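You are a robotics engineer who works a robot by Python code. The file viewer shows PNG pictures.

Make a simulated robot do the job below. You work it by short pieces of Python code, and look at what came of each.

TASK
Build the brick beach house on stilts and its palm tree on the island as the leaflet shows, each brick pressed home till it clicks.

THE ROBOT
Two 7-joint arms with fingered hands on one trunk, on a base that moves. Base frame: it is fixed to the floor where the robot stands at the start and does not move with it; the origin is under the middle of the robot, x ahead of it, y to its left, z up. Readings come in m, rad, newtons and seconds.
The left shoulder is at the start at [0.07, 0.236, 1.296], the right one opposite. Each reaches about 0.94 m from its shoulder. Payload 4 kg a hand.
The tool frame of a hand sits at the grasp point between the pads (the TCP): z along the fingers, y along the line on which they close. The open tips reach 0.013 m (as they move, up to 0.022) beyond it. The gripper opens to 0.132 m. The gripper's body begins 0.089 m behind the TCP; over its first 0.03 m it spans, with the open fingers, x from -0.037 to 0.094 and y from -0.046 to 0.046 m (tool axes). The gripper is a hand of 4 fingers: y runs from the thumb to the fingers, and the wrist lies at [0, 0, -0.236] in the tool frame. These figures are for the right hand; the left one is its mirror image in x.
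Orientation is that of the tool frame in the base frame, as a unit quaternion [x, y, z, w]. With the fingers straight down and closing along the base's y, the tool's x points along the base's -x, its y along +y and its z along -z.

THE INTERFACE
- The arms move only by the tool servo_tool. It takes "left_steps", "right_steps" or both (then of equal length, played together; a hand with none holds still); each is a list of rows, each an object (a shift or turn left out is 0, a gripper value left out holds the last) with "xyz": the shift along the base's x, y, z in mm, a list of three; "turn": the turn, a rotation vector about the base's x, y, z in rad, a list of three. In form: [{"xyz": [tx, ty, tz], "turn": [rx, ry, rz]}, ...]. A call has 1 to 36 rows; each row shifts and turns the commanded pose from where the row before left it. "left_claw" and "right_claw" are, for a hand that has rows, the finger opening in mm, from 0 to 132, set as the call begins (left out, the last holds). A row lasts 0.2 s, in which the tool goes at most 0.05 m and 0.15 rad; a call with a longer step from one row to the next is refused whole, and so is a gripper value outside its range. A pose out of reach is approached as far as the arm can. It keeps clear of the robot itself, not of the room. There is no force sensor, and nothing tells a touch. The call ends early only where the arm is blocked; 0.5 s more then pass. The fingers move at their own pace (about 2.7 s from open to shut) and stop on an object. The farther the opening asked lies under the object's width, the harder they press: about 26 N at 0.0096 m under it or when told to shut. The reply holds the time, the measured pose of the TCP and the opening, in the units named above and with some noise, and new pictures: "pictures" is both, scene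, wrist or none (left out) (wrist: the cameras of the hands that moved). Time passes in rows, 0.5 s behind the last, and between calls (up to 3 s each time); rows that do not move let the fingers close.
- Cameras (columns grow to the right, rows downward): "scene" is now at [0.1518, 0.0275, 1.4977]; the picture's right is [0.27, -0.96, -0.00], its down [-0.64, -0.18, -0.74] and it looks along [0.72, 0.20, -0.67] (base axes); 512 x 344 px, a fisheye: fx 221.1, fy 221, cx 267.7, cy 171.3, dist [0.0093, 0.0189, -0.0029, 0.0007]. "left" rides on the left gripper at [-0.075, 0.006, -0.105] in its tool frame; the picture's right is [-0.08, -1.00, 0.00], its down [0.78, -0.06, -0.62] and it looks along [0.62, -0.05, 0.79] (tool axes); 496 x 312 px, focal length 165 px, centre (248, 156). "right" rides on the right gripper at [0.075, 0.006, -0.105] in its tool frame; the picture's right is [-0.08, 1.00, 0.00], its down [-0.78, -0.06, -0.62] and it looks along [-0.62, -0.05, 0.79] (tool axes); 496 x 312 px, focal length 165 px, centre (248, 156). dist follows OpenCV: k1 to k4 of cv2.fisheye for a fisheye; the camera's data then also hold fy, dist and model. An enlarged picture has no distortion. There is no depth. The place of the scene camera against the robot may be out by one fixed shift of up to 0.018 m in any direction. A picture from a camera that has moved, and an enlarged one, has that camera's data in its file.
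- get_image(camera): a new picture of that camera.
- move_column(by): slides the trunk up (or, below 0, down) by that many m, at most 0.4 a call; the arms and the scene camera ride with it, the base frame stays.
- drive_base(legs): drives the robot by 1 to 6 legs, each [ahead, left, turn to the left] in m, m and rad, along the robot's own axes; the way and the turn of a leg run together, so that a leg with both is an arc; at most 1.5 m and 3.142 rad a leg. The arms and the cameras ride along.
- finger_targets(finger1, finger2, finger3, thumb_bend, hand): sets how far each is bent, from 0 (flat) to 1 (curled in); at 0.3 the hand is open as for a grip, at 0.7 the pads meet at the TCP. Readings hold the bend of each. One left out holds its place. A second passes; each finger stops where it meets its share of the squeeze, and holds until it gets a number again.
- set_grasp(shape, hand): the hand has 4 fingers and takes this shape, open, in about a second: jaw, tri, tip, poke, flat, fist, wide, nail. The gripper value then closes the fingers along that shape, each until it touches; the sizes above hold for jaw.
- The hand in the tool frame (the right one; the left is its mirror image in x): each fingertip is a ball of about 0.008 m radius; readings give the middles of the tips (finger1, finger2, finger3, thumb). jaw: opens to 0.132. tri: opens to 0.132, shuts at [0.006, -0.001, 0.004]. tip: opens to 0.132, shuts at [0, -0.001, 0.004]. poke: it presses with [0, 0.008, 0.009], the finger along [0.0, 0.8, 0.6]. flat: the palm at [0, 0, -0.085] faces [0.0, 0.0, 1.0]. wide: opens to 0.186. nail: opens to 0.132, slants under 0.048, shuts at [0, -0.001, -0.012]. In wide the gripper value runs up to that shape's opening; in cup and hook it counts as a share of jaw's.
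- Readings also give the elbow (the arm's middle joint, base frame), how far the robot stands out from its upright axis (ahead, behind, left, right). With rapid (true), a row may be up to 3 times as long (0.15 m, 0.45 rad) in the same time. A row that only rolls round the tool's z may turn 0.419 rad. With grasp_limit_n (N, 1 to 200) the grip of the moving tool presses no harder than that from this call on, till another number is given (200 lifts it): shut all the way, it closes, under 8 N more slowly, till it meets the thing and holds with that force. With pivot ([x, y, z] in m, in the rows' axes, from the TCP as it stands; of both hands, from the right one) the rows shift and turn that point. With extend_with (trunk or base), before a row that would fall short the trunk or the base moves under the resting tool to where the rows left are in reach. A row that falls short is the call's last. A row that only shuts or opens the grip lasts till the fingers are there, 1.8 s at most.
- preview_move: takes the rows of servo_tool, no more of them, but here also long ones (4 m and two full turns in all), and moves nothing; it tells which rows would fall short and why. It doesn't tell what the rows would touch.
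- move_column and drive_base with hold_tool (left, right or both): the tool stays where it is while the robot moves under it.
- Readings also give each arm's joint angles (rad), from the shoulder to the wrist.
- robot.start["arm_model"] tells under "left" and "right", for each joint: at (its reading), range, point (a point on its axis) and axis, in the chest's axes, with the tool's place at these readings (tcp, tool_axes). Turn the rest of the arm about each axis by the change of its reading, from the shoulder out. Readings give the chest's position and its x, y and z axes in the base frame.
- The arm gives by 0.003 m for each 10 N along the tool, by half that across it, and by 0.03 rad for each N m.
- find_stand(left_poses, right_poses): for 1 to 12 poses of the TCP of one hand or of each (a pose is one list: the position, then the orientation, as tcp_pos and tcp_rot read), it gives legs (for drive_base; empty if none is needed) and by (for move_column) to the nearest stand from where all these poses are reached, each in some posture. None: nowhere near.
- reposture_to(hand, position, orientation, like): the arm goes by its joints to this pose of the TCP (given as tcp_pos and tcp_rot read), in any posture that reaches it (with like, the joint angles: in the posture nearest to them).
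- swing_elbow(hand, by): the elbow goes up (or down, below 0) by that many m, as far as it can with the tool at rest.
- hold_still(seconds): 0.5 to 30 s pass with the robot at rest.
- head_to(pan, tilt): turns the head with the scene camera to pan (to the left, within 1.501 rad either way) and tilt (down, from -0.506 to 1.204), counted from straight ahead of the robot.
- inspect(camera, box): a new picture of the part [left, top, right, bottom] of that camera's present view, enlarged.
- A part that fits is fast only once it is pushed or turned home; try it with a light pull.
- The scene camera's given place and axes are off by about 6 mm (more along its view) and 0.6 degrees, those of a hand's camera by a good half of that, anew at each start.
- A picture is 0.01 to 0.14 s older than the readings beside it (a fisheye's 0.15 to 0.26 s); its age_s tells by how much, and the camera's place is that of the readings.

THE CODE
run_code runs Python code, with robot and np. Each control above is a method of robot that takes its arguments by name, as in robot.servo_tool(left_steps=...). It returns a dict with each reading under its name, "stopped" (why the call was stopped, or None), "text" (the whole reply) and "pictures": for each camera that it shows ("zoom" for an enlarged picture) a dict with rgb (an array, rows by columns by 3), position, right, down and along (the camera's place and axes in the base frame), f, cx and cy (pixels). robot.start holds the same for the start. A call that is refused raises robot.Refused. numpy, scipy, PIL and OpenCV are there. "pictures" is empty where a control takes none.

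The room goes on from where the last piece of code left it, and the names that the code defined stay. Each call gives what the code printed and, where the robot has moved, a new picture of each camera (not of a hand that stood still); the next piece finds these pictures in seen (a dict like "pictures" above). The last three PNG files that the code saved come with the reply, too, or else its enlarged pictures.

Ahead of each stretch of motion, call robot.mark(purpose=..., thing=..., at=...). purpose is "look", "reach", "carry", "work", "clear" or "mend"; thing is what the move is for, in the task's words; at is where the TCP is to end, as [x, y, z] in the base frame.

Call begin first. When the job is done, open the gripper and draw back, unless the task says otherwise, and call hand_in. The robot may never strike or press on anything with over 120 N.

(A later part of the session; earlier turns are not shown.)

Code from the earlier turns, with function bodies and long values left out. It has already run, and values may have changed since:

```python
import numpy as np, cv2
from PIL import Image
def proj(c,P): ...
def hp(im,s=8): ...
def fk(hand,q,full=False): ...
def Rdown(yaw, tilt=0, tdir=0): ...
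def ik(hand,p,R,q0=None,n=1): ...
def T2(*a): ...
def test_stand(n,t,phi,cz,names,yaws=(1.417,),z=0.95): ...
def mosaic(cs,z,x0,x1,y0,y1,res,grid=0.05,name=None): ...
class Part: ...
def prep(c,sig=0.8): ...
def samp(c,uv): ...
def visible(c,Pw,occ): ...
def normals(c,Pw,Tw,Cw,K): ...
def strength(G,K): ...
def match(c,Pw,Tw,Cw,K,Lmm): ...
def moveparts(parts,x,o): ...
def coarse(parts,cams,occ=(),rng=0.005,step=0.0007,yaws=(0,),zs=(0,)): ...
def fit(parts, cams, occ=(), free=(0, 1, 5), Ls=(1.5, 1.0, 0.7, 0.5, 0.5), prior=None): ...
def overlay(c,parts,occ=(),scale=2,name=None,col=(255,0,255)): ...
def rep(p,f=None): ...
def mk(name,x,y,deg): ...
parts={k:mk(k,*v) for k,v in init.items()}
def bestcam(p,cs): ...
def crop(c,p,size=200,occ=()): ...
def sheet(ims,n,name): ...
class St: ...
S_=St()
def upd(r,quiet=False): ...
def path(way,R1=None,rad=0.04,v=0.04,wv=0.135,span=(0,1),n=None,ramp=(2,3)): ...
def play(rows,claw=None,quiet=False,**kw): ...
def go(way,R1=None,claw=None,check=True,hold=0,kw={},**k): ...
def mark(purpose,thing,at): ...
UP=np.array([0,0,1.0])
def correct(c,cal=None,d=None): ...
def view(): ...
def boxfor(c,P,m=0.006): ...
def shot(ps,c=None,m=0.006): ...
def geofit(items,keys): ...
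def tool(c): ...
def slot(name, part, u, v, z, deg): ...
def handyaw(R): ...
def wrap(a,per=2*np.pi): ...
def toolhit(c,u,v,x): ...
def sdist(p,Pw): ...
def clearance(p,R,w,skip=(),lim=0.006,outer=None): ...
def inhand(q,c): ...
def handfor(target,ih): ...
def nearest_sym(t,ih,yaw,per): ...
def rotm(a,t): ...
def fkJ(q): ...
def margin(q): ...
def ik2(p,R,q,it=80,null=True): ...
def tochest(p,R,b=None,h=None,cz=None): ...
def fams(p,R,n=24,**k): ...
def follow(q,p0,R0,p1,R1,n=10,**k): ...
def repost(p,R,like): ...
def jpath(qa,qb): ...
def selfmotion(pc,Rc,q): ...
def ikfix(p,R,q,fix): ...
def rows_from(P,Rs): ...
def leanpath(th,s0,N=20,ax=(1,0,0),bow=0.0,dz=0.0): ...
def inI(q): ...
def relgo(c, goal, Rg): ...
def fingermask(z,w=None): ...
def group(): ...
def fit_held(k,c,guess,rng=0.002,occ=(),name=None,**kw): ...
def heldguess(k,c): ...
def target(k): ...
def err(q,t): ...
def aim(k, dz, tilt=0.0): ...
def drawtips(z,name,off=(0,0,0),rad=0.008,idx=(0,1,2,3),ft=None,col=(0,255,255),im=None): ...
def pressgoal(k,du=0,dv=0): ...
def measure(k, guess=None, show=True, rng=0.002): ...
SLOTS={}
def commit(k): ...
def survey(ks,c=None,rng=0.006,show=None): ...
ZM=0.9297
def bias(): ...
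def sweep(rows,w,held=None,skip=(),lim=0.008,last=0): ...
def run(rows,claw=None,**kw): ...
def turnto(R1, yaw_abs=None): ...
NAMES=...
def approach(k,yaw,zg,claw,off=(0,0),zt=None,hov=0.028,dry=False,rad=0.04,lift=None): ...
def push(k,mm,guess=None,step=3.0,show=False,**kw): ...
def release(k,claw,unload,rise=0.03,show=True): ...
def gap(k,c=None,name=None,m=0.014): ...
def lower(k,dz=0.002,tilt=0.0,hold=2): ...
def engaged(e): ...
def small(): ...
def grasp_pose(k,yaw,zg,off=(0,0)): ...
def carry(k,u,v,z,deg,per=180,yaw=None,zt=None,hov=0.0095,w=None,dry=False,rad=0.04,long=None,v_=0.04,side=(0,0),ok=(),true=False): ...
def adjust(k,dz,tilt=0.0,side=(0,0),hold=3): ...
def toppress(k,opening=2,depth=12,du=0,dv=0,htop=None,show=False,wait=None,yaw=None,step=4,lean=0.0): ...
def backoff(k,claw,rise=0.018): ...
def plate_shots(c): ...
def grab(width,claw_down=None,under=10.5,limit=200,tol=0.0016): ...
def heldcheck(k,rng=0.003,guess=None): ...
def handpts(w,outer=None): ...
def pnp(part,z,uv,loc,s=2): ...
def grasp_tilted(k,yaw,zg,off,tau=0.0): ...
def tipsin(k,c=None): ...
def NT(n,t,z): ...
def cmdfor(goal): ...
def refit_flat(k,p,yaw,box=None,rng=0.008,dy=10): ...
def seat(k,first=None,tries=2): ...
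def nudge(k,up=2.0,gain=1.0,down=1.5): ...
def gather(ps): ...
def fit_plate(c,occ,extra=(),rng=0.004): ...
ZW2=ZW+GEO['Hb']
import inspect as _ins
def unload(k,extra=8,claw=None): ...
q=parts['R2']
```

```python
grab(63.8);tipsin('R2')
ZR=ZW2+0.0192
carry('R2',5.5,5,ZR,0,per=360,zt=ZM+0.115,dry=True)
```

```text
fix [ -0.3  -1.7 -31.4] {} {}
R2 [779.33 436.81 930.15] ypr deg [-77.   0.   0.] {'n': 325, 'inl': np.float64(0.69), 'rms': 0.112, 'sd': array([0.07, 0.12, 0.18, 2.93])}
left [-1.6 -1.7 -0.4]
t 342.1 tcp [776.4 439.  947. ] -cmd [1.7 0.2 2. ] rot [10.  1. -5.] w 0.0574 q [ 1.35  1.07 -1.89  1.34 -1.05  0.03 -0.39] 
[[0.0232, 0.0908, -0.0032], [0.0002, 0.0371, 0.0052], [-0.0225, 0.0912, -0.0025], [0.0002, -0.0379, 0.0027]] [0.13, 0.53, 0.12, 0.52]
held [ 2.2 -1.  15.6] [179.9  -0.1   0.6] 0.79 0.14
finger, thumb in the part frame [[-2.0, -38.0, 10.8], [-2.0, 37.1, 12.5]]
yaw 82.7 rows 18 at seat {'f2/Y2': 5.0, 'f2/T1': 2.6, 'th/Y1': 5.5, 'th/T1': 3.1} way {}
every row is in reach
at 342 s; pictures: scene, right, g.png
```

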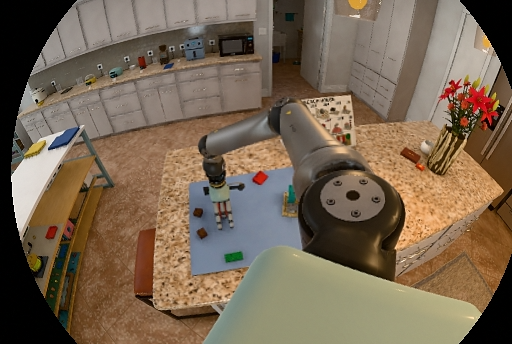

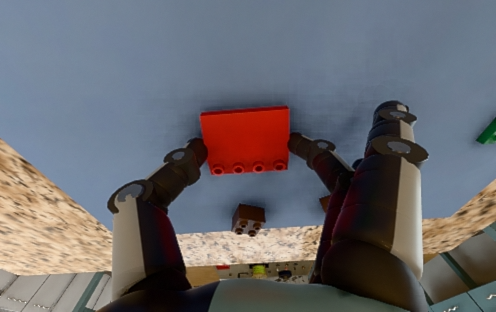

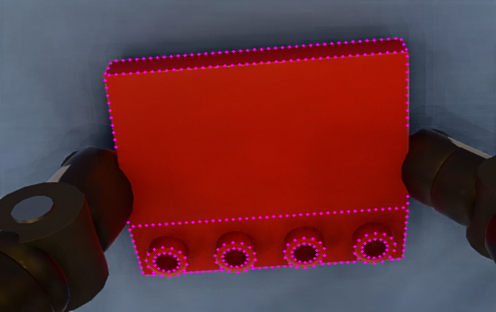

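```python
e=carry('R2',5.5,5,ZR,0,per=360,zt=ZM+0.115)
```

```text
yaw 82.7 rows 18 at seat {'f2/Y2': 5.0, 'f2/T1': 2.6, 'th/Y1': 5.5, 'th/T1': 3.1} way {}
t 346.2 tcp [ 822.8  103.4 1028.2] -cmd [ 1.2 -0.8  4.3] rot [ 6. -4. -1.] w 0.0563 q [ 1.46  1.92 -1.87  1.63 -1.16  0.03 -0.61] 
R2 off u,v,z [ 1.04  0.25 11.16] deg [-0.4   0.3   0.32] | fit 0.77 0.11 | plate [807.4  98.  930.3] [-97.34  -0.16   0.07] 0.79 | hand [ 2.2 -0.7 15.6]
at 346 s; pictures: scene, right, m.png
```

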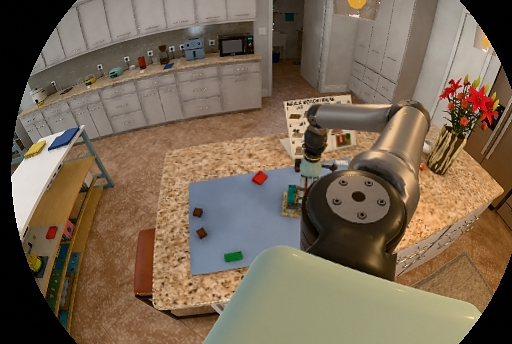

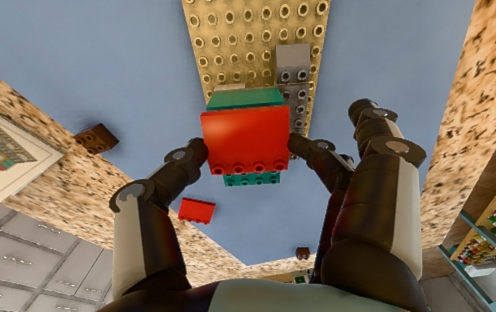

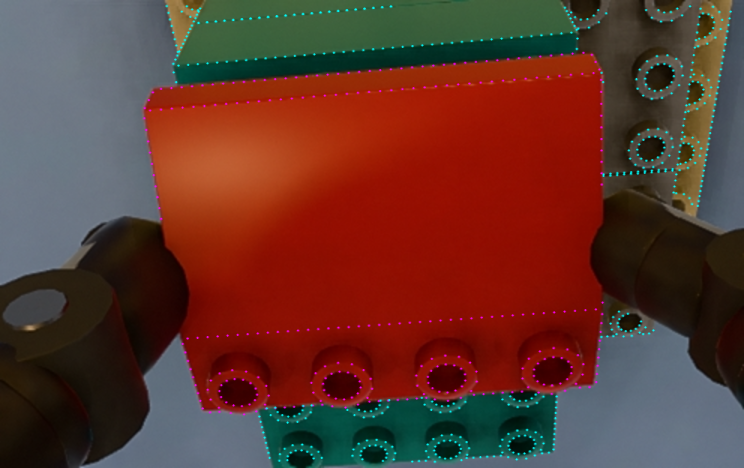

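```python
e=seat('R2',(0.0075,0,(0,0)))
```

```text
t 347.7 tcp [ 822.8  105.6 1022.5] -cmd [1.3 0.3 2.2] rot [ 6. -4.  4.] w 0.0573 q [ 1.45  1.91 -1.88  1.62 -1.14  0.03 -0.61] 
R2 off u,v,z [0.27 0.38 6.22] deg [-0.53  0.34  0.36] | fit 0.73 0.107 | plate [806.6  97.9 929.6] [-97.39  -0.08   0.09] 0.79 | hand [ 2.2 -0.6 15.6]
t 349.6 tcp [ 822.3  104.9 1018. ] -cmd [ 1.1 -0.7  2.1] rot [ 6. -4.  1.] w 0.07 q [ 1.45  1.9  -1.9   1.62 -1.13  0.03 -0.6 ] 
R2 off u,v,z [-0.56 -0.06  3.02] deg [-0.33  0.42  0.4 ] | fit 0.75 0.108 | plate [806.9  96.7 930.7] [-97.41  -0.12   0.02] 0.8 | hand [ 2.2 -1.2 15. ]
t 351.3 tcp [ 822.3  105.6 1019.3] -cmd [1.1 0.6 2.9] rot [ 6. -7.  5.] w 0.0564 q [ 1.45  1.9  -1.89  1.62 -1.13  0.03 -0.6 ] 
R2 off u,v,z [-0.51 -0.06  3.  ] deg [-0.57  0.36  0.46] | fit 0.76 0.105 | plate [805.8  97.5 930.4] [-97.57  -0.12   0.07] 0.78 | hand [ 2.2 -0.4 15.2]
at 351 s; pictures: scene, right, m.png
```

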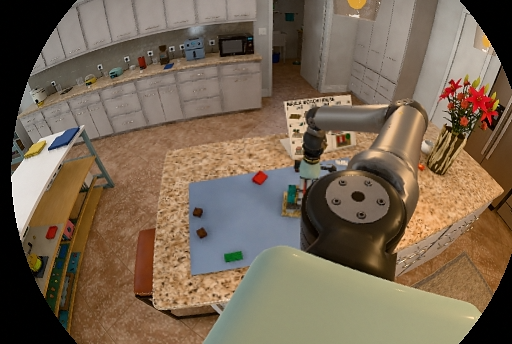

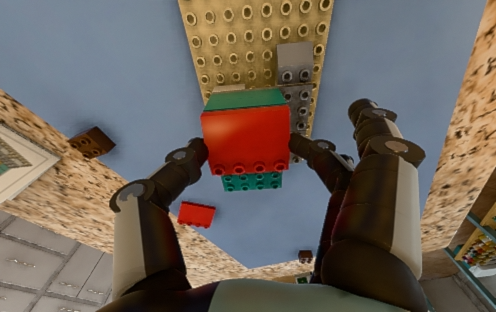

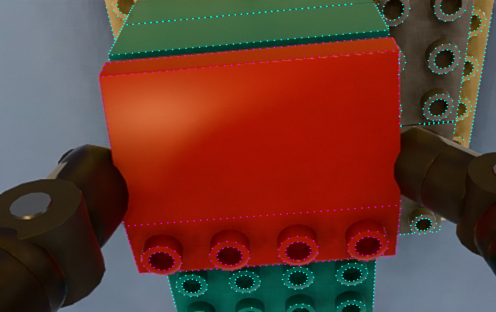

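```python
e=push('R2',7,guess='on')
if np.abs(e[0][:2]).max()<0.7 and e[0][2]<3.4:
    e=release('R2',72,6,0.022)
```

```text
t 352.4 tcp [ 823.2  106.  1016.3] -cmd [2.  1.  6.9] rot [ 6. -7.  2.] w 0.057 q [ 1.44  1.9  -1.9   1.61 -1.12  0.04 -0.6 ] 
[[0.0234, 0.0783, 0.0036], [0.0001, 0.0355, 0.0052], [-0.0236, 0.0781, 0.0032], [-0.0001, -0.0377, 0.0021]] [0.27, 0.53, 0.26, 0.52]
R2 off u,v,z [-0.49 -0.06  2.66] deg [-0.67  0.36  0.53] | fit 0.76 0.11 | plate [806.7  97.7 930.5] [-97.62  -0.09   0.03] 0.81 | hand [ 2.3 -0.7 13.6]
t 355.8 tcp [ 823.3  103.6 1039.6] -cmd [ 2.1 -1.4  2.2] rot [ 4. -2.  4.] w 0.068 q [ 1.44  1.92 -1.82  1.64 -1.2   0.04 -0.6 ] 
R2 off u,v,z [-0.07 -0.25  3.18] deg [-0.79  0.39  0.33] | fit 0.83 0.103 | plate [814.5  93.7 930.9] [-95.88  -0.11   0.16] 0.79 | hand [ 5.  -9.2 35.4]
at 356 s; pictures: scene, right, m.png
```

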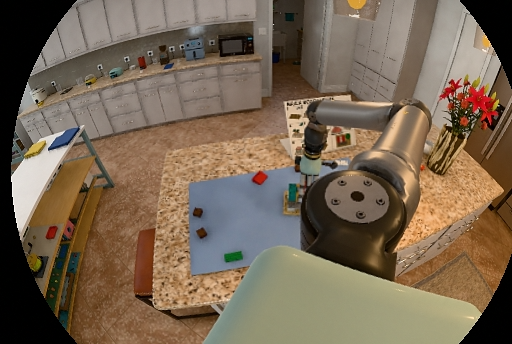

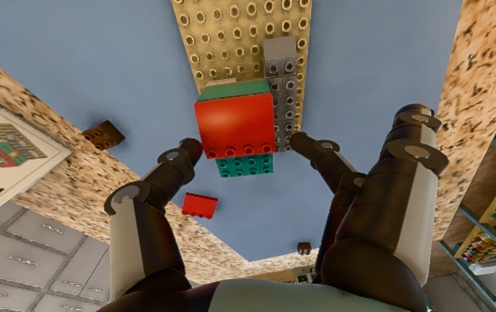

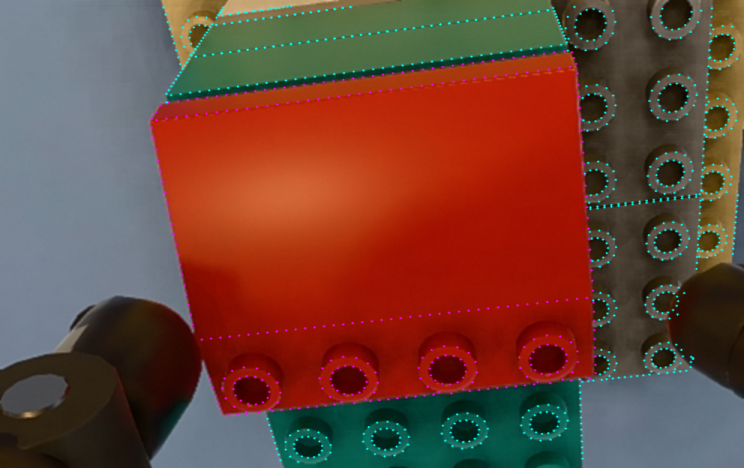

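```python
e=toppress('R2',opening=34,depth=16,du=0.002,htop=0.0146,lean=np.radians(0.8),wait=7,show=True);gap('R2');tipsin('R2');
```

```text
t 359.3 tcp [ 835.    96.2 1025.1] -cmd [ 6.9 -0.8 14.3] rot [ 11. -40. -15.] w 0.0299 q [ 1.45  1.92 -1.88  1.6  -1.12  0.02 -0.65] 
[[0.0231, 0.0947, -0.0048], [0.0001, 0.0105, 0.0004], [-0.0233, 0.0928, -0.0037], [0.0006, -0.0209, -0.0002]] [0.09, 0.71, 0.11, 0.59]
R2 off u,v,z [-0.84  0.05  0.26] deg [-1.64  1.04 -0.4 ] | fit 0.73 0.092 | plate [813.7  93.4 930.2] [-95.83  -0.11   0.09] 0.78 | hand [-3.3  4.4 24.8]
R2 gap 0.77 | with lean 1.15 [-1.94  0.63] corners [ 2.5   0.33  1.97 -0.2 ] inl 0.78 n 252
finger, thumb in the part frame [[3.3, -7.3, 24.1], [4.1, 24.0, 26.3]]
at 359 s; pictures: scene, right, m.png
```

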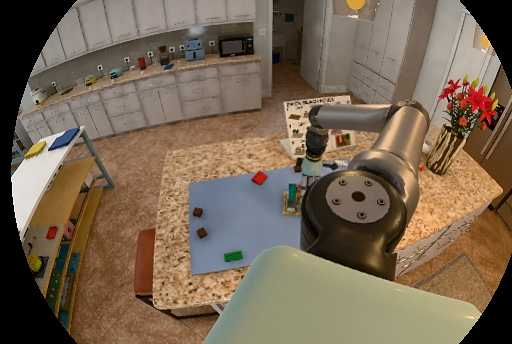

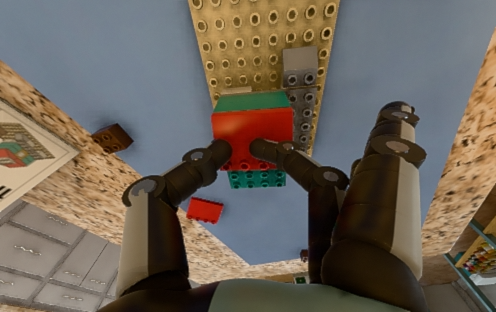

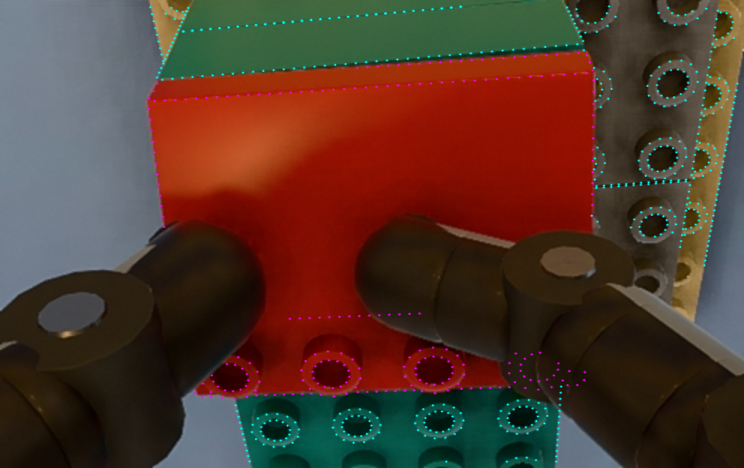

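```python
mark('work',NAMES['R'],S_.p+UP*0.019)
play([dict(xyz=[0,0,12]),dict(xyz=[0,0,7])]+[dict(xyz=[0,0,0])]*2,claw=2)
e=measure('R2','on',show=True);gap('R2');tipsin('R2');
```

```text
t 360.6 tcp [ 830.8   97.6 1032.1] -cmd [2.7 0.6 2.3] rot [ 9. -1. -5.] w 0.0081 q [ 1.44  1.91 -1.85  1.59 -1.17  0.05 -0.66] 
R2 off u,v,z [-0.18 -0.24  1.05] deg [-2.46  1.93  0.03] | fit 0.87 0.089 | plate [815.4  93.2 930.1] [-95.9   -0.18   0.16] 0.78 | hand [-1.8 -1.5 29.9]
R2 gap 0.68 | with lean 1.15 [-2.01  1.07] corners [ 2.72  0.47  1.82 -0.42] inl 0.83 n 211
finger, thumb in the part frame [[1.3, -9.3, 24.5], [0.6, 15.5, 27.1]]
at 361 s; pictures: scene, right, m.png
```

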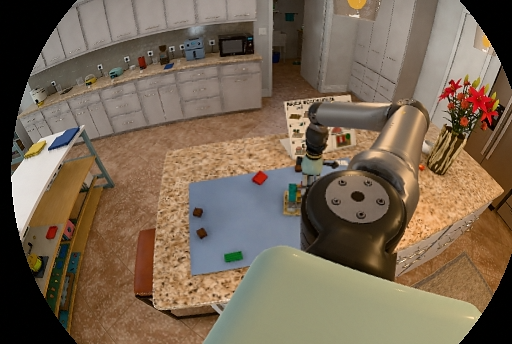

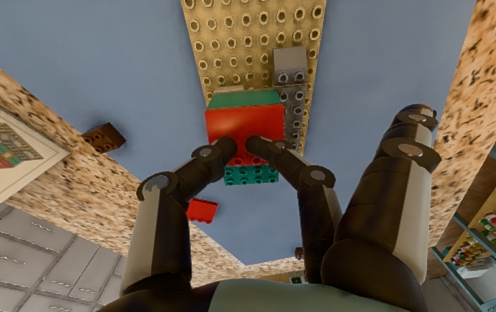

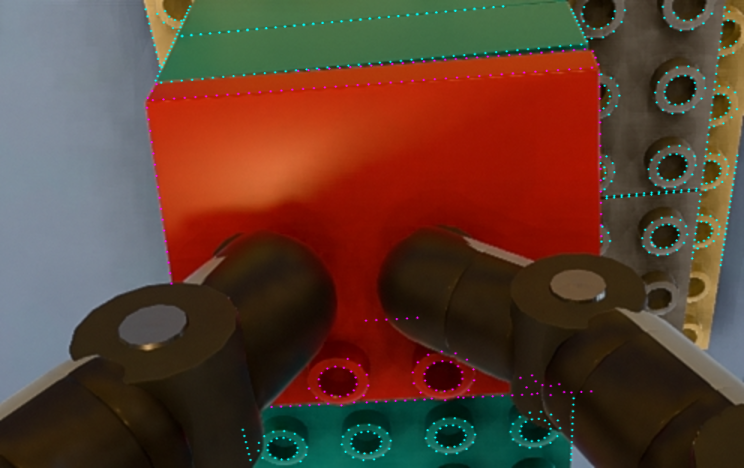

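```python
def repress(k,du,dv,htop,depth,up=4.0,lean=0.0,claw=None,show=True,step=4):
    t=target(k);I=parts['I'];tp,tR=tool(S_.c)
    goal=t.p+I.R.apply([du,dv,htop+0.0135])+tR.apply([0,0.001,0]);d=(goal-tp)*1e3;mark('work',NAMES[k[0]],goal)
    m=int(np.ceil(depth/step));n=max(2,int(np.ceil(np.hypot(*d[:2])/12)))
    rows=([dict(xyz=[0,0,up])] if up else [])+[dict(xyz=[d[0]/n,d[1]/n,0])]*n+[dict(xyz=[0,0,0])]+[dict(xyz=[0,0,(d[2]-up)/2])]*2+[dict(xyz=[0,0,-depth/m])]*m+[dict(xyz=[0,0,0])]
    r=play(rows,claw=claw);print(r['right_fingertips'],r['right_bend']);S_.depth=depth
    return measure(k,'on',show=show)
e=repress('R2',-0.001,-0.011,0.0155,16);gap('R2');tipsin('R2');
```

```text
t 363.1 tcp [ 816.5  101.5 1030.1] -cmd [-1.3  0.6 18.3] rot [ 17. -16.  -8.] w 0.0003 q [ 1.45  1.93 -1.87  1.64 -1.15  0.03 -0.64] 
[[0.0233, 0.0835, 0.0027], [0.0001, 0.0038, 0.0044], [-0.0229, 0.0866, 0.0006], [0.0002, -0.0058, 0.002]] [0.18, 0.72, 0.17, 0.7]
R2 off u,v,z [-0.13 -0.16  0.22] deg [-0.72 -0.04  0.19] | fit 0.88 0.116 | plate [815.2  94.1 929.3] [-95.85  -0.1    0.09] 0.81 | hand [  1.1 -14.4  28.9]
R2 gap 0.31 | with lean -0.09 [-0.67 -1.21] corners [-0.23 -0.98  0.79  0.04] inl 0.9 n 165
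finger, thumb in the part frame [[-0.9, -18.4, 24.4], [-0.6, -8.8, 26.8]]
at 363 s; pictures: scene, right, left, m.png
```

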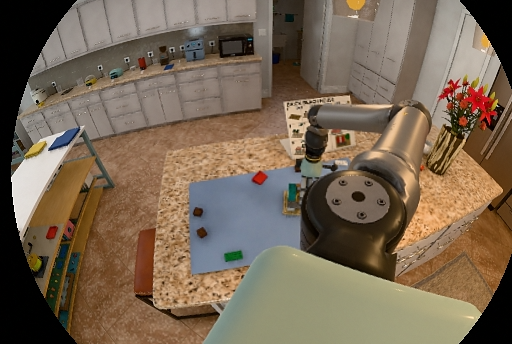

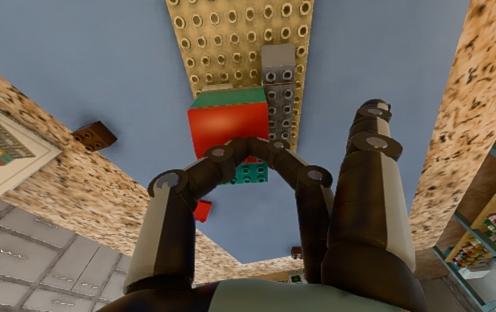

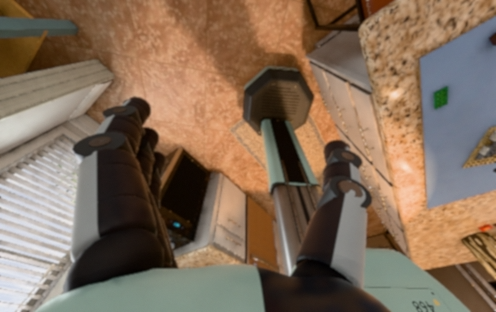

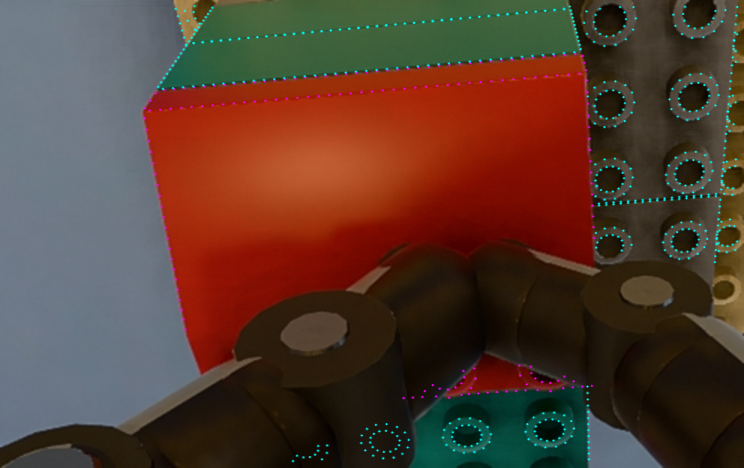

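```python
def seam(k,pts,name='z.png',half=22,size=420):
    c=view();t=slot(k,parts[k],*SLOTS.get(k,S_.slot));ims=[]
    for p in pts:
        u=proj(c,t.w(np.array([p])*1e-3))[0]
        b=[int(u[0]-half*1.59),int(u[1]-half),int(u[0]+half*1.59),int(u[1]+half)]
        z=robot.inspect(camera='right',box=b)['pictures']['zoom']['rgb'];ims.append(cv2.resize(z,(size*159//100,size),interpolation=cv2.INTER_CUBIC))
    Image.fromarray(np.hstack(ims)).save(name)
seam('R2',[(24,18,0),(24,-18,0)])
```

```text
at 363 s; pictures: z.png
```

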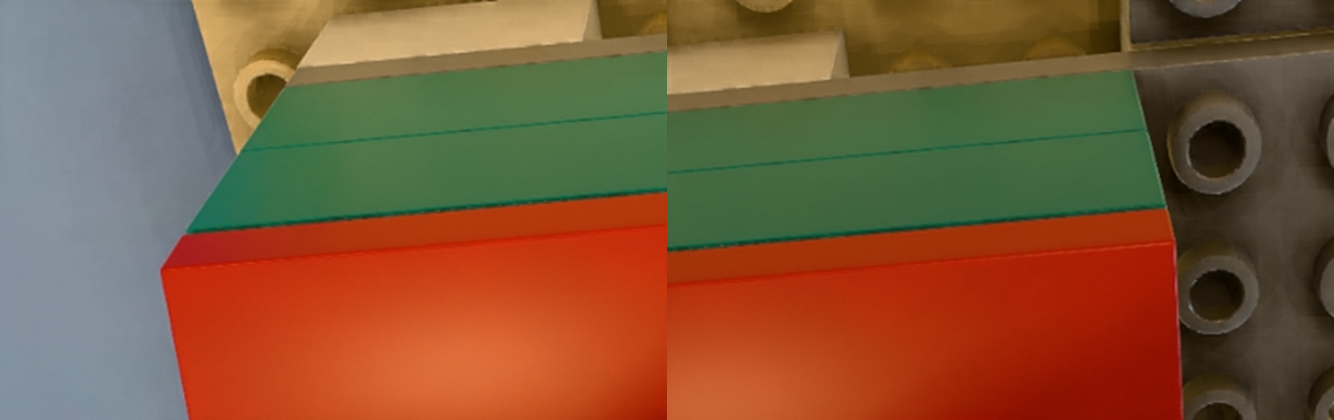

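```python
mark('work',NAMES['R'],S_.p+UP*0.021)
play([dict(xyz=[0,0,13]),dict(xyz=[0,0,9])],quiet=True)
e=measure('R2','on',show=False);gap('R2');tipsin('R2')
e=repress('R2',0.007,0.001,0.013,18,up=0,show=False);gap('R2');tipsin('R2');seam('R2',[(24,18,0),(24,-18,0)])
```

```text
R2 off u,v,z [-0.14 -0.09  0.35] deg [-0.26  1.12  0.01] | fit 0.93 0.101 | plate [813.8  92.8 930.9] [-95.88  -0.14   0.1 ] 0.79 | hand [  1.3 -12.3  32.9]
R2 gap -0.00 | with lean 0.16 [0.2  0.58] corners [ 0.29  0.52 -0.19  0.03] inl 0.93 n 144
finger, thumb in the part frame [[-1.6, -15.7, 28.7], [-1.8, -5.4, 30.6]]
t 366.2 tcp [ 830.4   90.9 1026.3] -cmd [ 1.8 -0.6 17.5] rot [ 15. -20. -11.] w 0.0002 q [ 1.45  1.92 -1.88  1.58 -1.14  0.05 -0.67] 
[[0.0233, 0.0835, 0.0027], [0.0001, 0.0038, 0.0044], [-0.0229, 0.0866, 0.0006], [-0.0002, -0.0068, 0.0009]] [0.18, 0.72, 0.17, 0.7]
R2 off u,v,z [-0.98  0.12 -0.85] deg [ 0.41  1.17 -0.24] | fit 0.67 0.092 | plate [814.5  94.2 929.6] [-95.78  -0.01   0.06] 0.77 | hand [-8.7 -0.4 26.5]
R2 gap -0.07 | with lean -0.03 [-0.26  0.2 ] corners [ 0.2  -0.09  0.03 -0.26] inl 0.7 n 254
finger, thumb in the part frame [[8.6, -4.1, 22.2], [8.4, 6.6, 25.6]]
at 366 s; pictures: scene, right, z.png
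```

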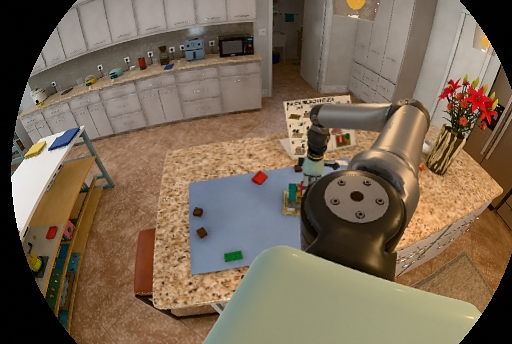

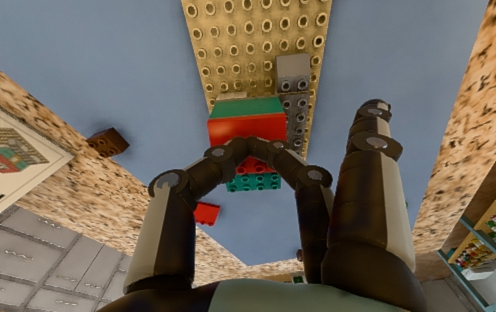

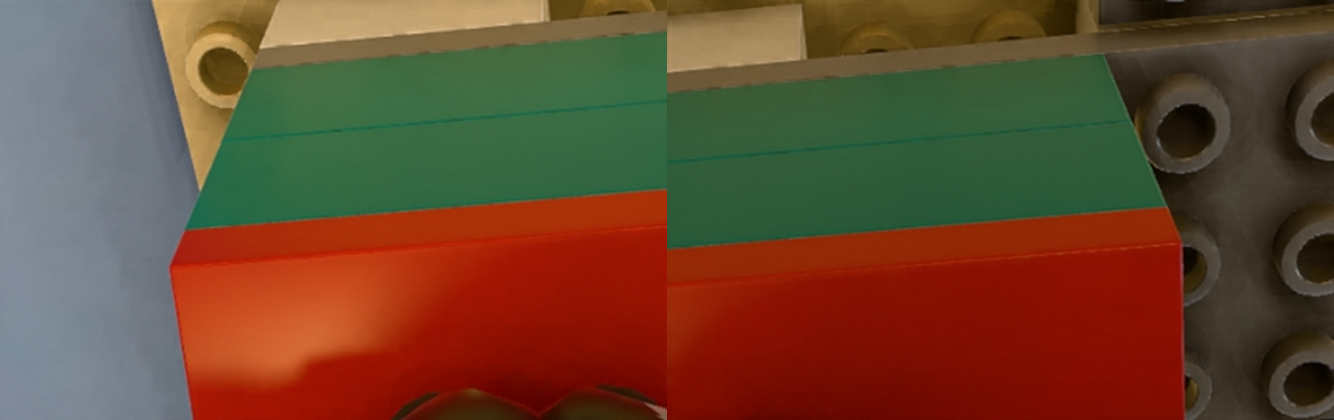

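```python
unload('R2',14)
e=measure('R2','seat',show=True);gap('R2');commit('R2')
approach('R1',58,0.0165,78,off=(-0.003,0),zt=ZM+0.125,hov=0.032,dry=True)
```

```text
R2 off u,v,z [-0.21 -0.24 -0.18] deg [-0.95  0.22  0.19] | fit 0.87 0.094 | plate [814.7  93.4 930.6] [-95.83  -0.22   0.12] 0.78 | hand [-7.6 -2.2 41.1]
R2 gap -0.05 | with lean 0.09 [-0.27  0.21] corners [ 0.33  0.03  0.15 -0.15] inl 0.87 n 158
yaw 57.9 rows 11 at grasp {} way {}
every row is in reach
at 368 s; pictures: scene, right, left, m.png
```

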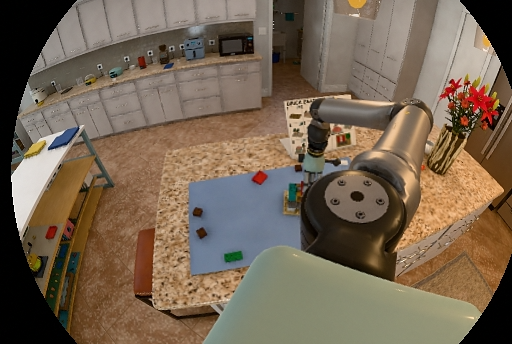

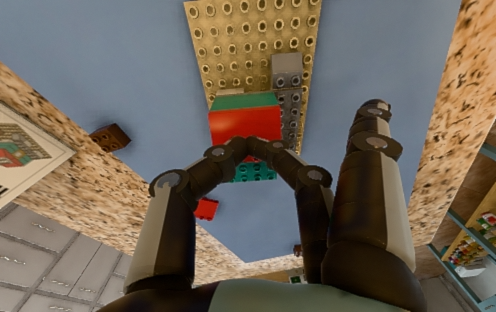

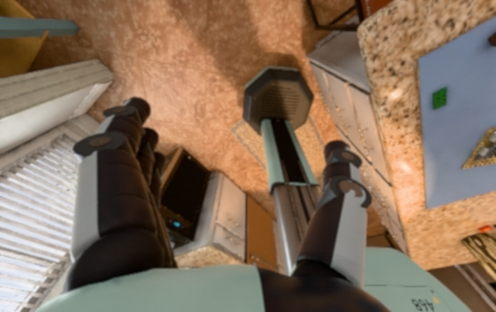

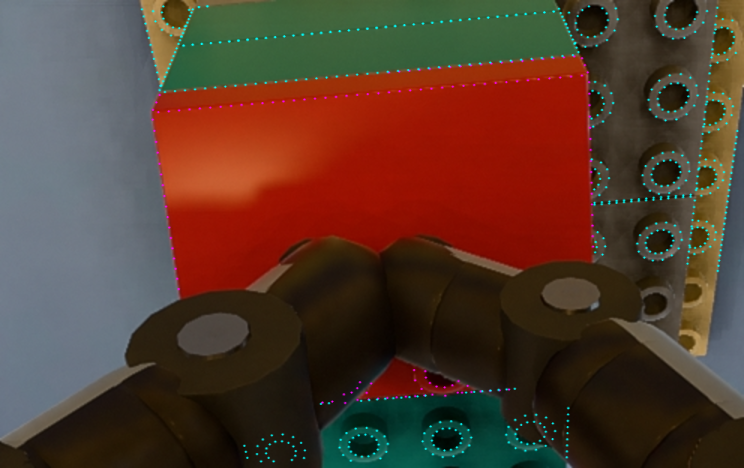

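```python
approach('R1',58,0.0165,78,off=(-0.003,0),zt=ZM+0.122,hov=0.032)
```

```text
yaw 57.9 rows 11 at grasp {} way {}
t 370.4 tcp [966.6 295.3 976.6] -cmd [3.4 0.4 0.1] rot [ 6.  1. -0.] w 0.0776 q [ 1.25  0.98 -1.93  0.37 -1.13  0.52 -0.35] 
R1 [963.88 292.66 929.8 ] ypr deg [-121.85    0.      0.  ] {'n': 335, 'inl': np.float64(0.85), 'rms': 0.108, 'sd': array([0.08, 0.1 , 0.2 , 2.49])}
at 370 s; pictures: scene, right, l1.png
```

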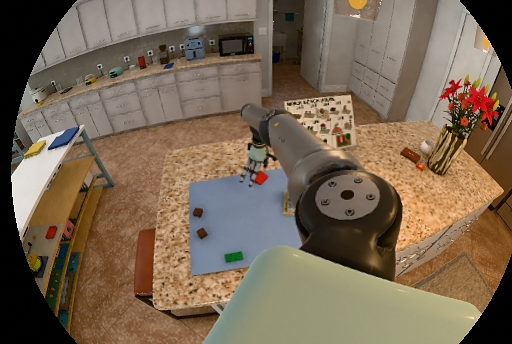

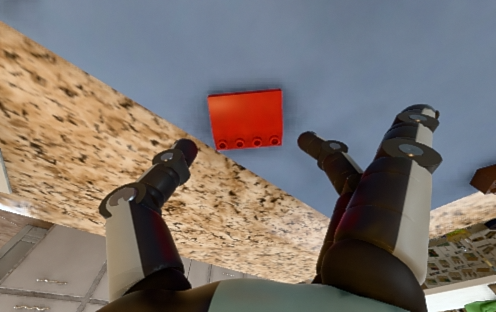

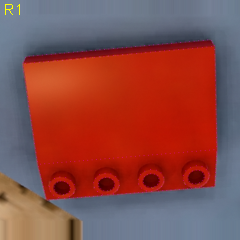

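```python
grab(63.8);tipsin('R1')
carry('R1',2.5,5,ZR,180,per=360,yaw=-96,zt=ZM+0.125,side=(-0.0035,0),dry=True)
```

```text
fix [ -2.   -1.2 -30.5] {} {}
R1 [965.38 292.14 929.75] ypr deg [-121.99    0.      0.  ] {'n': 325, 'inl': np.float64(0.8), 'rms': 0.127, 'sd': array([0.09, 0.1 , 0.17, 2.83])}
left [-0.4 -0.7 -1.1]
t 373.3 tcp [963.9 294.9 945.6] -cmd [ 2.6  1.3 -0.4] rot [ 3. -1. -2.] w 0.0569 q [ 1.18  0.9  -2.06  0.29 -1.    0.66 -0.24] 
[[0.0236, 0.0887, -0.002], [0.0002, 0.0357, 0.0049], [-0.0229, 0.0916, -0.0027], [-0.0002, -0.0391, 0.003]] [0.15, 0.53, 0.13, 0.52]
held [ 2.8 -1.4 14.9] [-179.8   -0.2    0.6] 0.71 0.117
finger, thumb in the part frame [[-2.7, -37.0, 10.4], [-2.8, 37.8, 11.5]]
yaw -96.1 rows 28 at seat {'f2/Y1': 4.2, 'f2/T2': 2.5, 'th/Y2': 4.4, 'th/T2': 2.1} way {}
every row is in reach
at 373 s; pictures: scene, right, g.png
```

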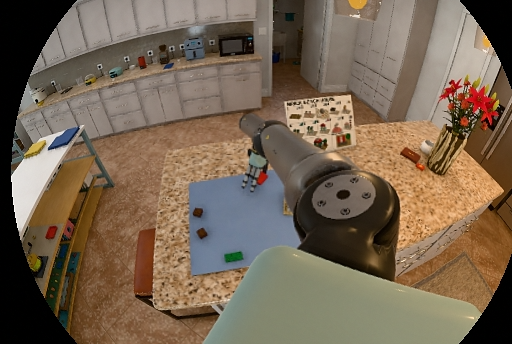

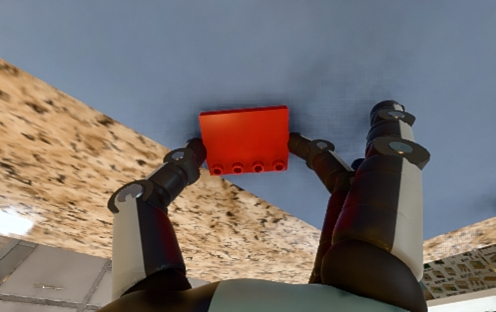

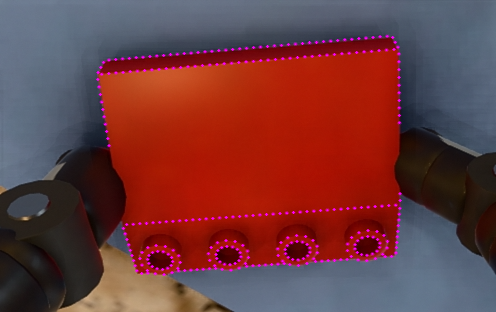

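```python
e=carry('R1',2.5,5,ZR,180,per=360,yaw=-96,zt=ZM+0.128,side=(-0.007,0),hov=0.011,rad=0.03)
```

```text
yaw -96.1 rows 29 at seat {'f2/Y1': 4.2, 'f2/T2': 2.5, 'th/Y2': 4.4, 'th/T2': 2.1} way {}
t 380.1 tcp [ 837.8  150.3 1026.1] -cmd [ 0.6 -0.3  0.9] rot [-8.  1.  4.] w 0.0578 q [ 1.13  1.79 -1.63  1.63 -1.08  0.05  2.64] 
R1 off u,v,z [-4.16  1.25  8.92] deg [-0.17 -0.52  0.11] | fit 0.76 0.104 | plate [813.5  95.  930. ] [-95.78   0.05   0.11] 0.84 | hand [ 2.3 -1.5 15.6]
at 380 s; pictures: scene, right, m.png
```

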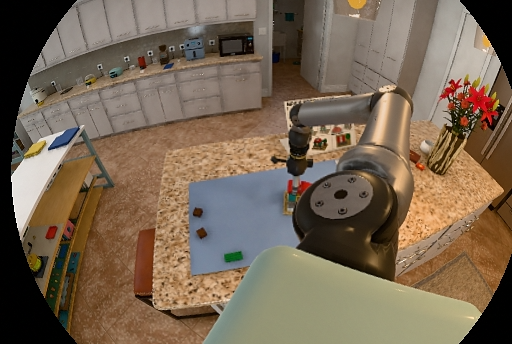

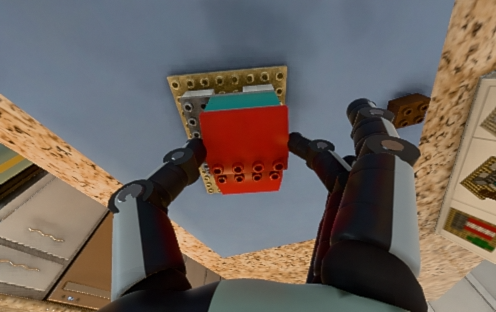

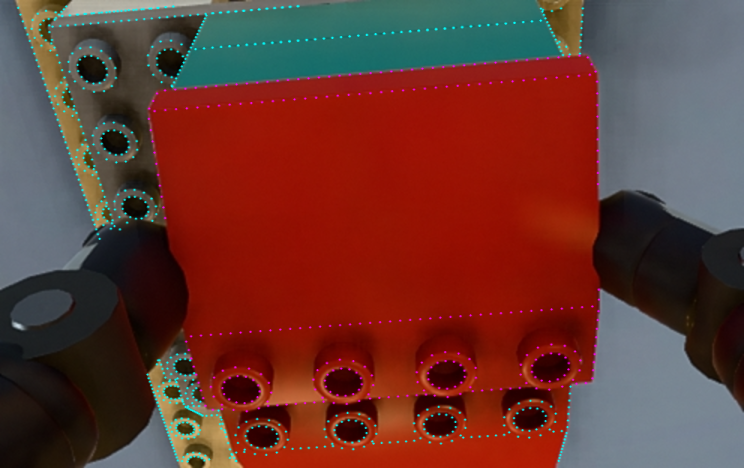

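```python
e=adjust('R1',0.0072,0,(-0.0006,0))
if np.abs(e[0][:2]).max()<1.6: e=lower('R1',dz=0.0018);small()
```

```text
t 381.2 tcp [ 837.8  147.3 1022.6] -cmd [ 2.2  0.1 -0.8] rot [-7.  4. -3.] w 0.0578 q [ 1.13  1.8  -1.63  1.62 -1.06  0.05  2.64] 
R1 off u,v,z [-1.28  0.99  7.33] deg [-0.04 -0.76 -0.14] | fit 0.78 0.124 | plate [814.5  93.  931. ] [-95.76   0.03   0.01] 0.8 | hand [ 2.7 -1.5 15.2]
t 382.7 tcp [ 834.2  146.1 1019.9] -cmd [-0.3  0.1  2. ] rot [-9.  3. -5.] w 0.0578 q [ 1.12  1.8  -1.64  1.63 -1.05  0.05  2.64] 
R1 off u,v,z [ 0.27 -1.3   4.02] deg [ 0.23 -0.42  0.19] | fit 0.8 0.129 | plate [814.1  95.  931.3] [-95.89   0.11   0.12] 0.82 | hand [ 2.8 -1.5 15.1]
at 383 s; pictures: scene, right, m.png
```

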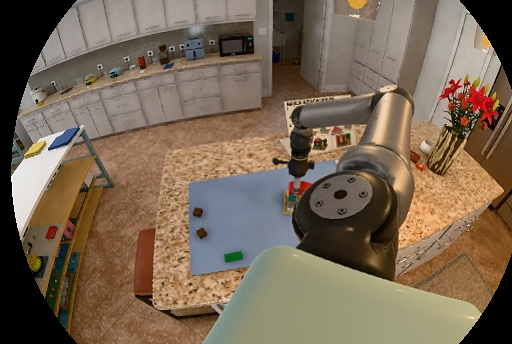

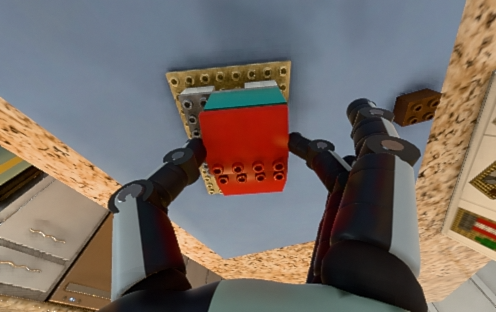

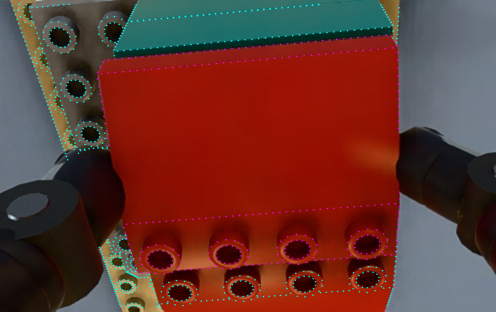

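```python
e=nudge('R1',up=1.5);small()
```

```text
t 384.0 tcp [ 836.8  144.6 1020.9] -cmd [ 0.9 -1.5  3. ] rot [-7.  4.  1.] w 0.0578 q [ 1.12  1.8  -1.64  1.63 -1.05  0.05  2.64] 
R1 off u,v,z [-0.31 -0.4   3.87] deg [-0.01 -0.76  0.09] | fit 0.78 0.129 | plate [812.7  94.5 930.5] [-96.1    0.13   0.09] 0.81 | hand [ 2.7 -1.5 15.3]
at 384 s; pictures: scene, m.png
```

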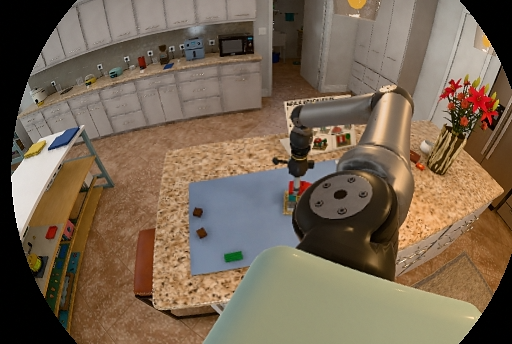

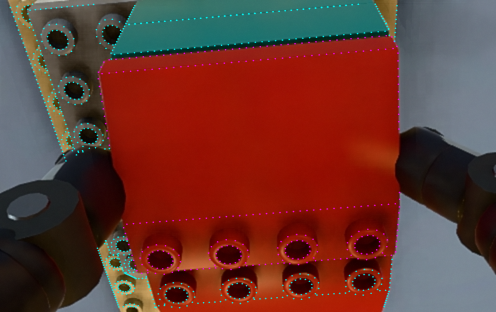

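```python
def relcheck(k,refs,free=(0,1,2)):
    c=view();z=fingermask(shot([parts[k]]+[parts[r] for r in refs],c,0.006));q=parts[k].copy();G=[parts[r].copy() for r in refs]
    oth=[g for g in group() if g.name not in refs]
    f1=fit(G,[z],oth+[q],free=free,prior=[.001]*3+[.01]*3,Ls=(0.8,0.5,0.4))
    f2=fit([q],[z],oth+G,free=range(6),prior=[.001]*3+[.01]*3,Ls=(0.8,0.5,0.4))
    d=err(G[0],parts[refs[0]])[0];e=err(q,target(k));print('refs shift',np.round(d,2),f1['inl'],f1['n'],'part',np.round(e[0],2),np.round(e[1],2),'rel',np.round(e[0]-d,2));return e[0]-d
relcheck('R1',['R2']);relcheck('R1',['R2','T2','T3']);relcheck('R1',['T2','T3'],free=(0,1))
seam('R1',[(24,22,0),(24,-22,0)])
```

```text
refs shift [ 0.12  0.03 -0.81] 0.7 231 part [-0.37 -0.4   3.94] [-0.01 -0.82  0.07] rel [-0.49 -0.43  4.75]
refs shift [ 0.3   0.08 -0.88] 0.62 400 part [-0.36 -0.41  3.92] [-0.02 -0.79  0.1 ] rel [-0.66 -0.49  4.8 ]
refs shift [-0.04 -0.03 -0.  ] 0.7 210 part [-0.28 -0.41  3.85] [-0.04 -0.75  0.1 ] rel [-0.24 -0.38  3.85]
at 384 s; pictures: z.png
```

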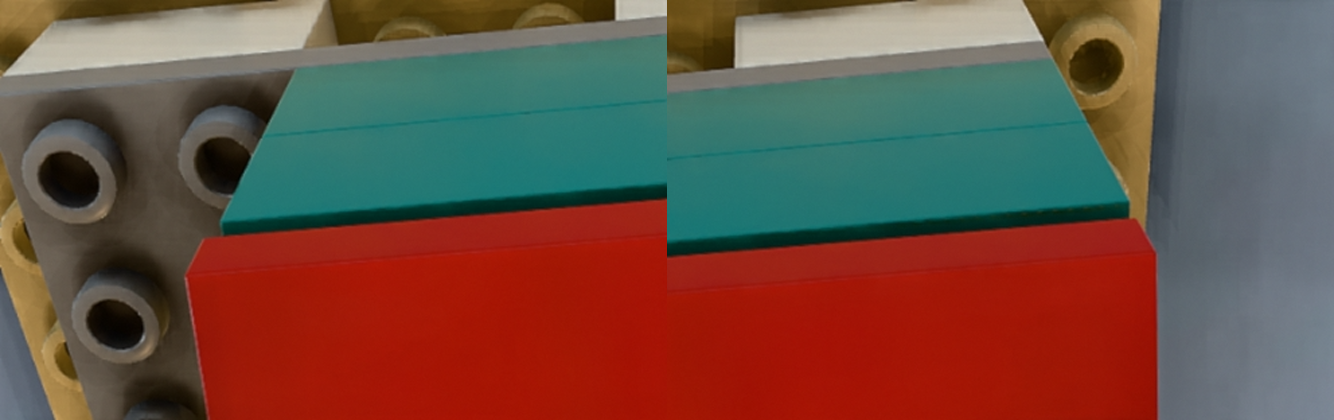

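```python
d=parts['I'].R.apply([0.3,0.5,0])
play([dict(xyz=[d[0],d[1],-1.5]),dict(xyz=[0,0,-2]),dict(xyz=[0,0,-2]),dict(xyz=[0,0,0])]);e=measure('R1','on',show=True)
```

```text
t 384.9 tcp [ 836.7  146.2 1018. ] -cmd [0.4 0.4 5.6] rot [-6.  3. -2.] w 0.0574 q [ 1.12  1.79 -1.65  1.62 -1.04  0.05  2.64] 
R1 off u,v,z [ 0.09 -0.    2.86] deg [-0.04  0.12  0.09] | fit 0.78 0.132 | plate [813.   95.2 929.7] [-96.02   0.14   0.06] 0.81 | hand [ 2.6 -1.4 14.4]
at 385 s; pictures: scene, m.png
```

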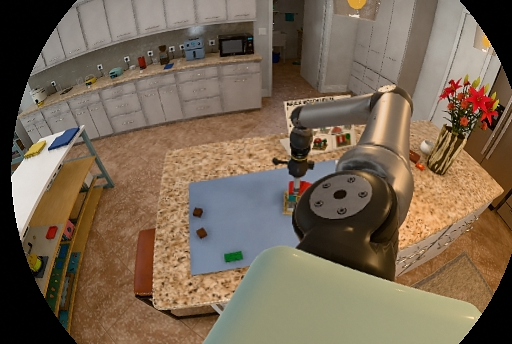

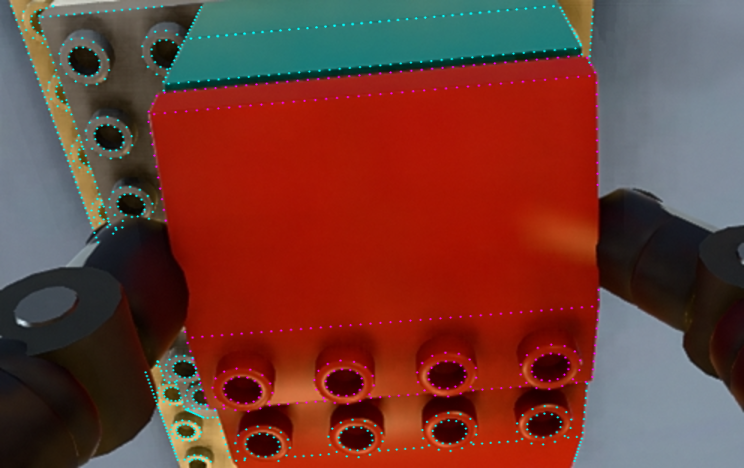

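```python
e=release('R1',72,5,0.022)
```

```text
t 387.7 tcp [ 836.   147.2 1042. ] -cmd [-0.3  1.4  2.6] rot [-5.  4. -2.] w 0.0726 q [ 1.13  1.82 -1.58  1.66 -1.11  0.05  2.64] 
R1 off u,v,z [-0.04 -0.09  3.1 ] deg [ 0.25 -0.17  0.27] | fit 0.8 0.139 | plate [813.6  94.9 929.3] [-96.19   0.06   0.07] 0.79 | hand [ 1.5 -0.7 37.2]
at 388 s; pictures: scene, right, m.png
```

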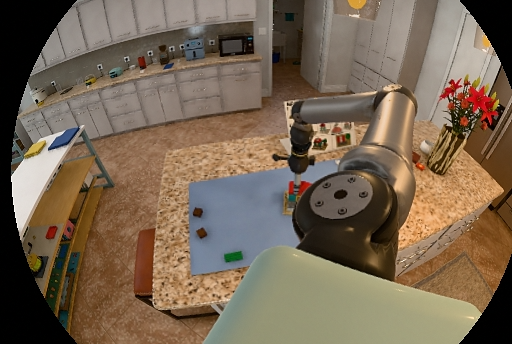

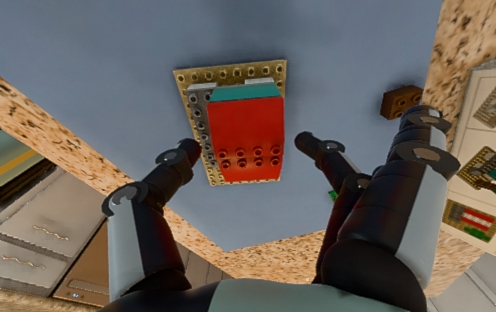

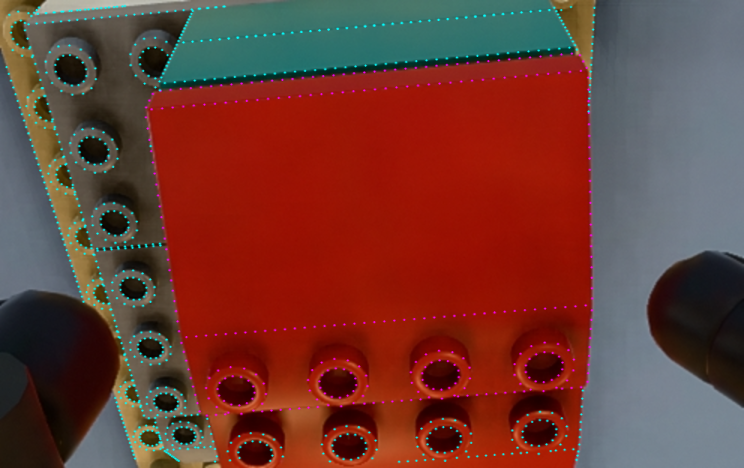

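```python
def closedpress(k,du,dv,htop,depth,opening=4,show=True,step=4):
    t=target(k);I=parts['I'];tp,tR=tool(S_.c)
    goal=t.p+I.R.apply([du,dv,htop+0.0135])+tR.apply([0,0.001,0]);d=(goal-tp)*1e3;mark('work',NAMES[k[0]],goal)
    n=max(2,int(np.ceil((S_.last['right_grip_width']*1e3-opening)/49/0.2))-2)
    r=play([dict(xyz=[d[0]/n,d[1]/n,0])]*n,claw=opening,grasp_limit_n=200,quiet=True)
    if r['right_grip_width']>opening*1e-3+0.012: r=play([dict(xyz=[0,0,0])],claw=opening,quiet=True)
    print('opening',r['right_grip_width'])
    e=measure(k,'on',show=False)
    return repress(k,du,dv,htop,depth,up=0,show=show,step=step)
def repress(k,du,dv,htop,depth,up=4.0,lean=0.0,claw=None,show=True,step=4):
    t=target(k);I=parts['I'];tp,tR=tool(S_.c)
    goal=t.p+I.R.apply([du,dv,htop+0.0135])+tR.apply([0,0.001,0]);d=(goal-tp)*1e3;mark('work',NAMES[k[0]],goal)
    m=int(np.ceil(depth/step));L=np.hypot(*d[:2]);n=max(2,int(np.ceil(L/12)))
    if L<4 and not up: rows=[dict(xyz=[d[0]/2,d[1]/2,d[2]/3])]*2+[dict(xyz=[0,0,d[2]/3])]
    else: rows=([dict(xyz=[0,0,up])] if up else [])+[dict(xyz=[d[0]/n,d[1]/n,0])]*n+[dict(xyz=[0,0,0])]+[dict(xyz=[0,0,(d[2]-up)/2])]*2
    rows+=[dict(xyz=[0,0,-depth/m])]*m+[dict(xyz=[0,0,0])]
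    r=play(rows,claw=claw);print(r['right_fingertips'],r['right_bend']);S_.depth=depth
    return measure(k,'on',show=show)
e=closedpress('R1',-0.0055,-0.003,0.0135,19,show=False);gap('R1');tipsin('R1');seam('R1',[(24,20,0),(24,-20,0)])
```

```text
opening 0.0152
R1 off u,v,z [0.34 0.23 2.63] deg [ 0.9  -0.89  0.58] | fit 0.88 0.148 | plate [813.2  94.2 932.1] [-96.16   0.15   0.14] 0.81 | hand [-4.2  0.1 37.7]
t 392.5 tcp [ 831.3  159.3 1022.9] -cmd [-2.5  5.1 15.7] rot [-2.  1. -4.] w 0.0091 q [ 1.1   1.77 -1.61  1.62 -1.06  0.05  2.66] 
[[0.0226, 0.0859, 0.0004], [-0.0006, 0.0057, 0.0024], [-0.0226, 0.0855, 0.001], [0.0002, -0.0059, -0.0012]] [0.16, 0.72, 0.17, 0.68]
R1 off u,v,z [ 0.66  0.1  -0.54] deg [-0.15 -2.27 -0.03] | fit 0.6 0.11 | plate [813.9  95.7 931.3] [-96.26   0.23   0.21] 0.84 | hand [-11.7   4.6  23.4]
R1 gap -0.40 | with lean -0.37 [-0.27 -0.18] corners [-0.44 -0.14 -0.6  -0.3 ] inl 0.64 n 275
finger, thumb in the part frame [[10.4, -0.6, 21.3], [11.1, 11.0, 24.7]]
at 392 s; pictures: scene, right, left, z.png
```

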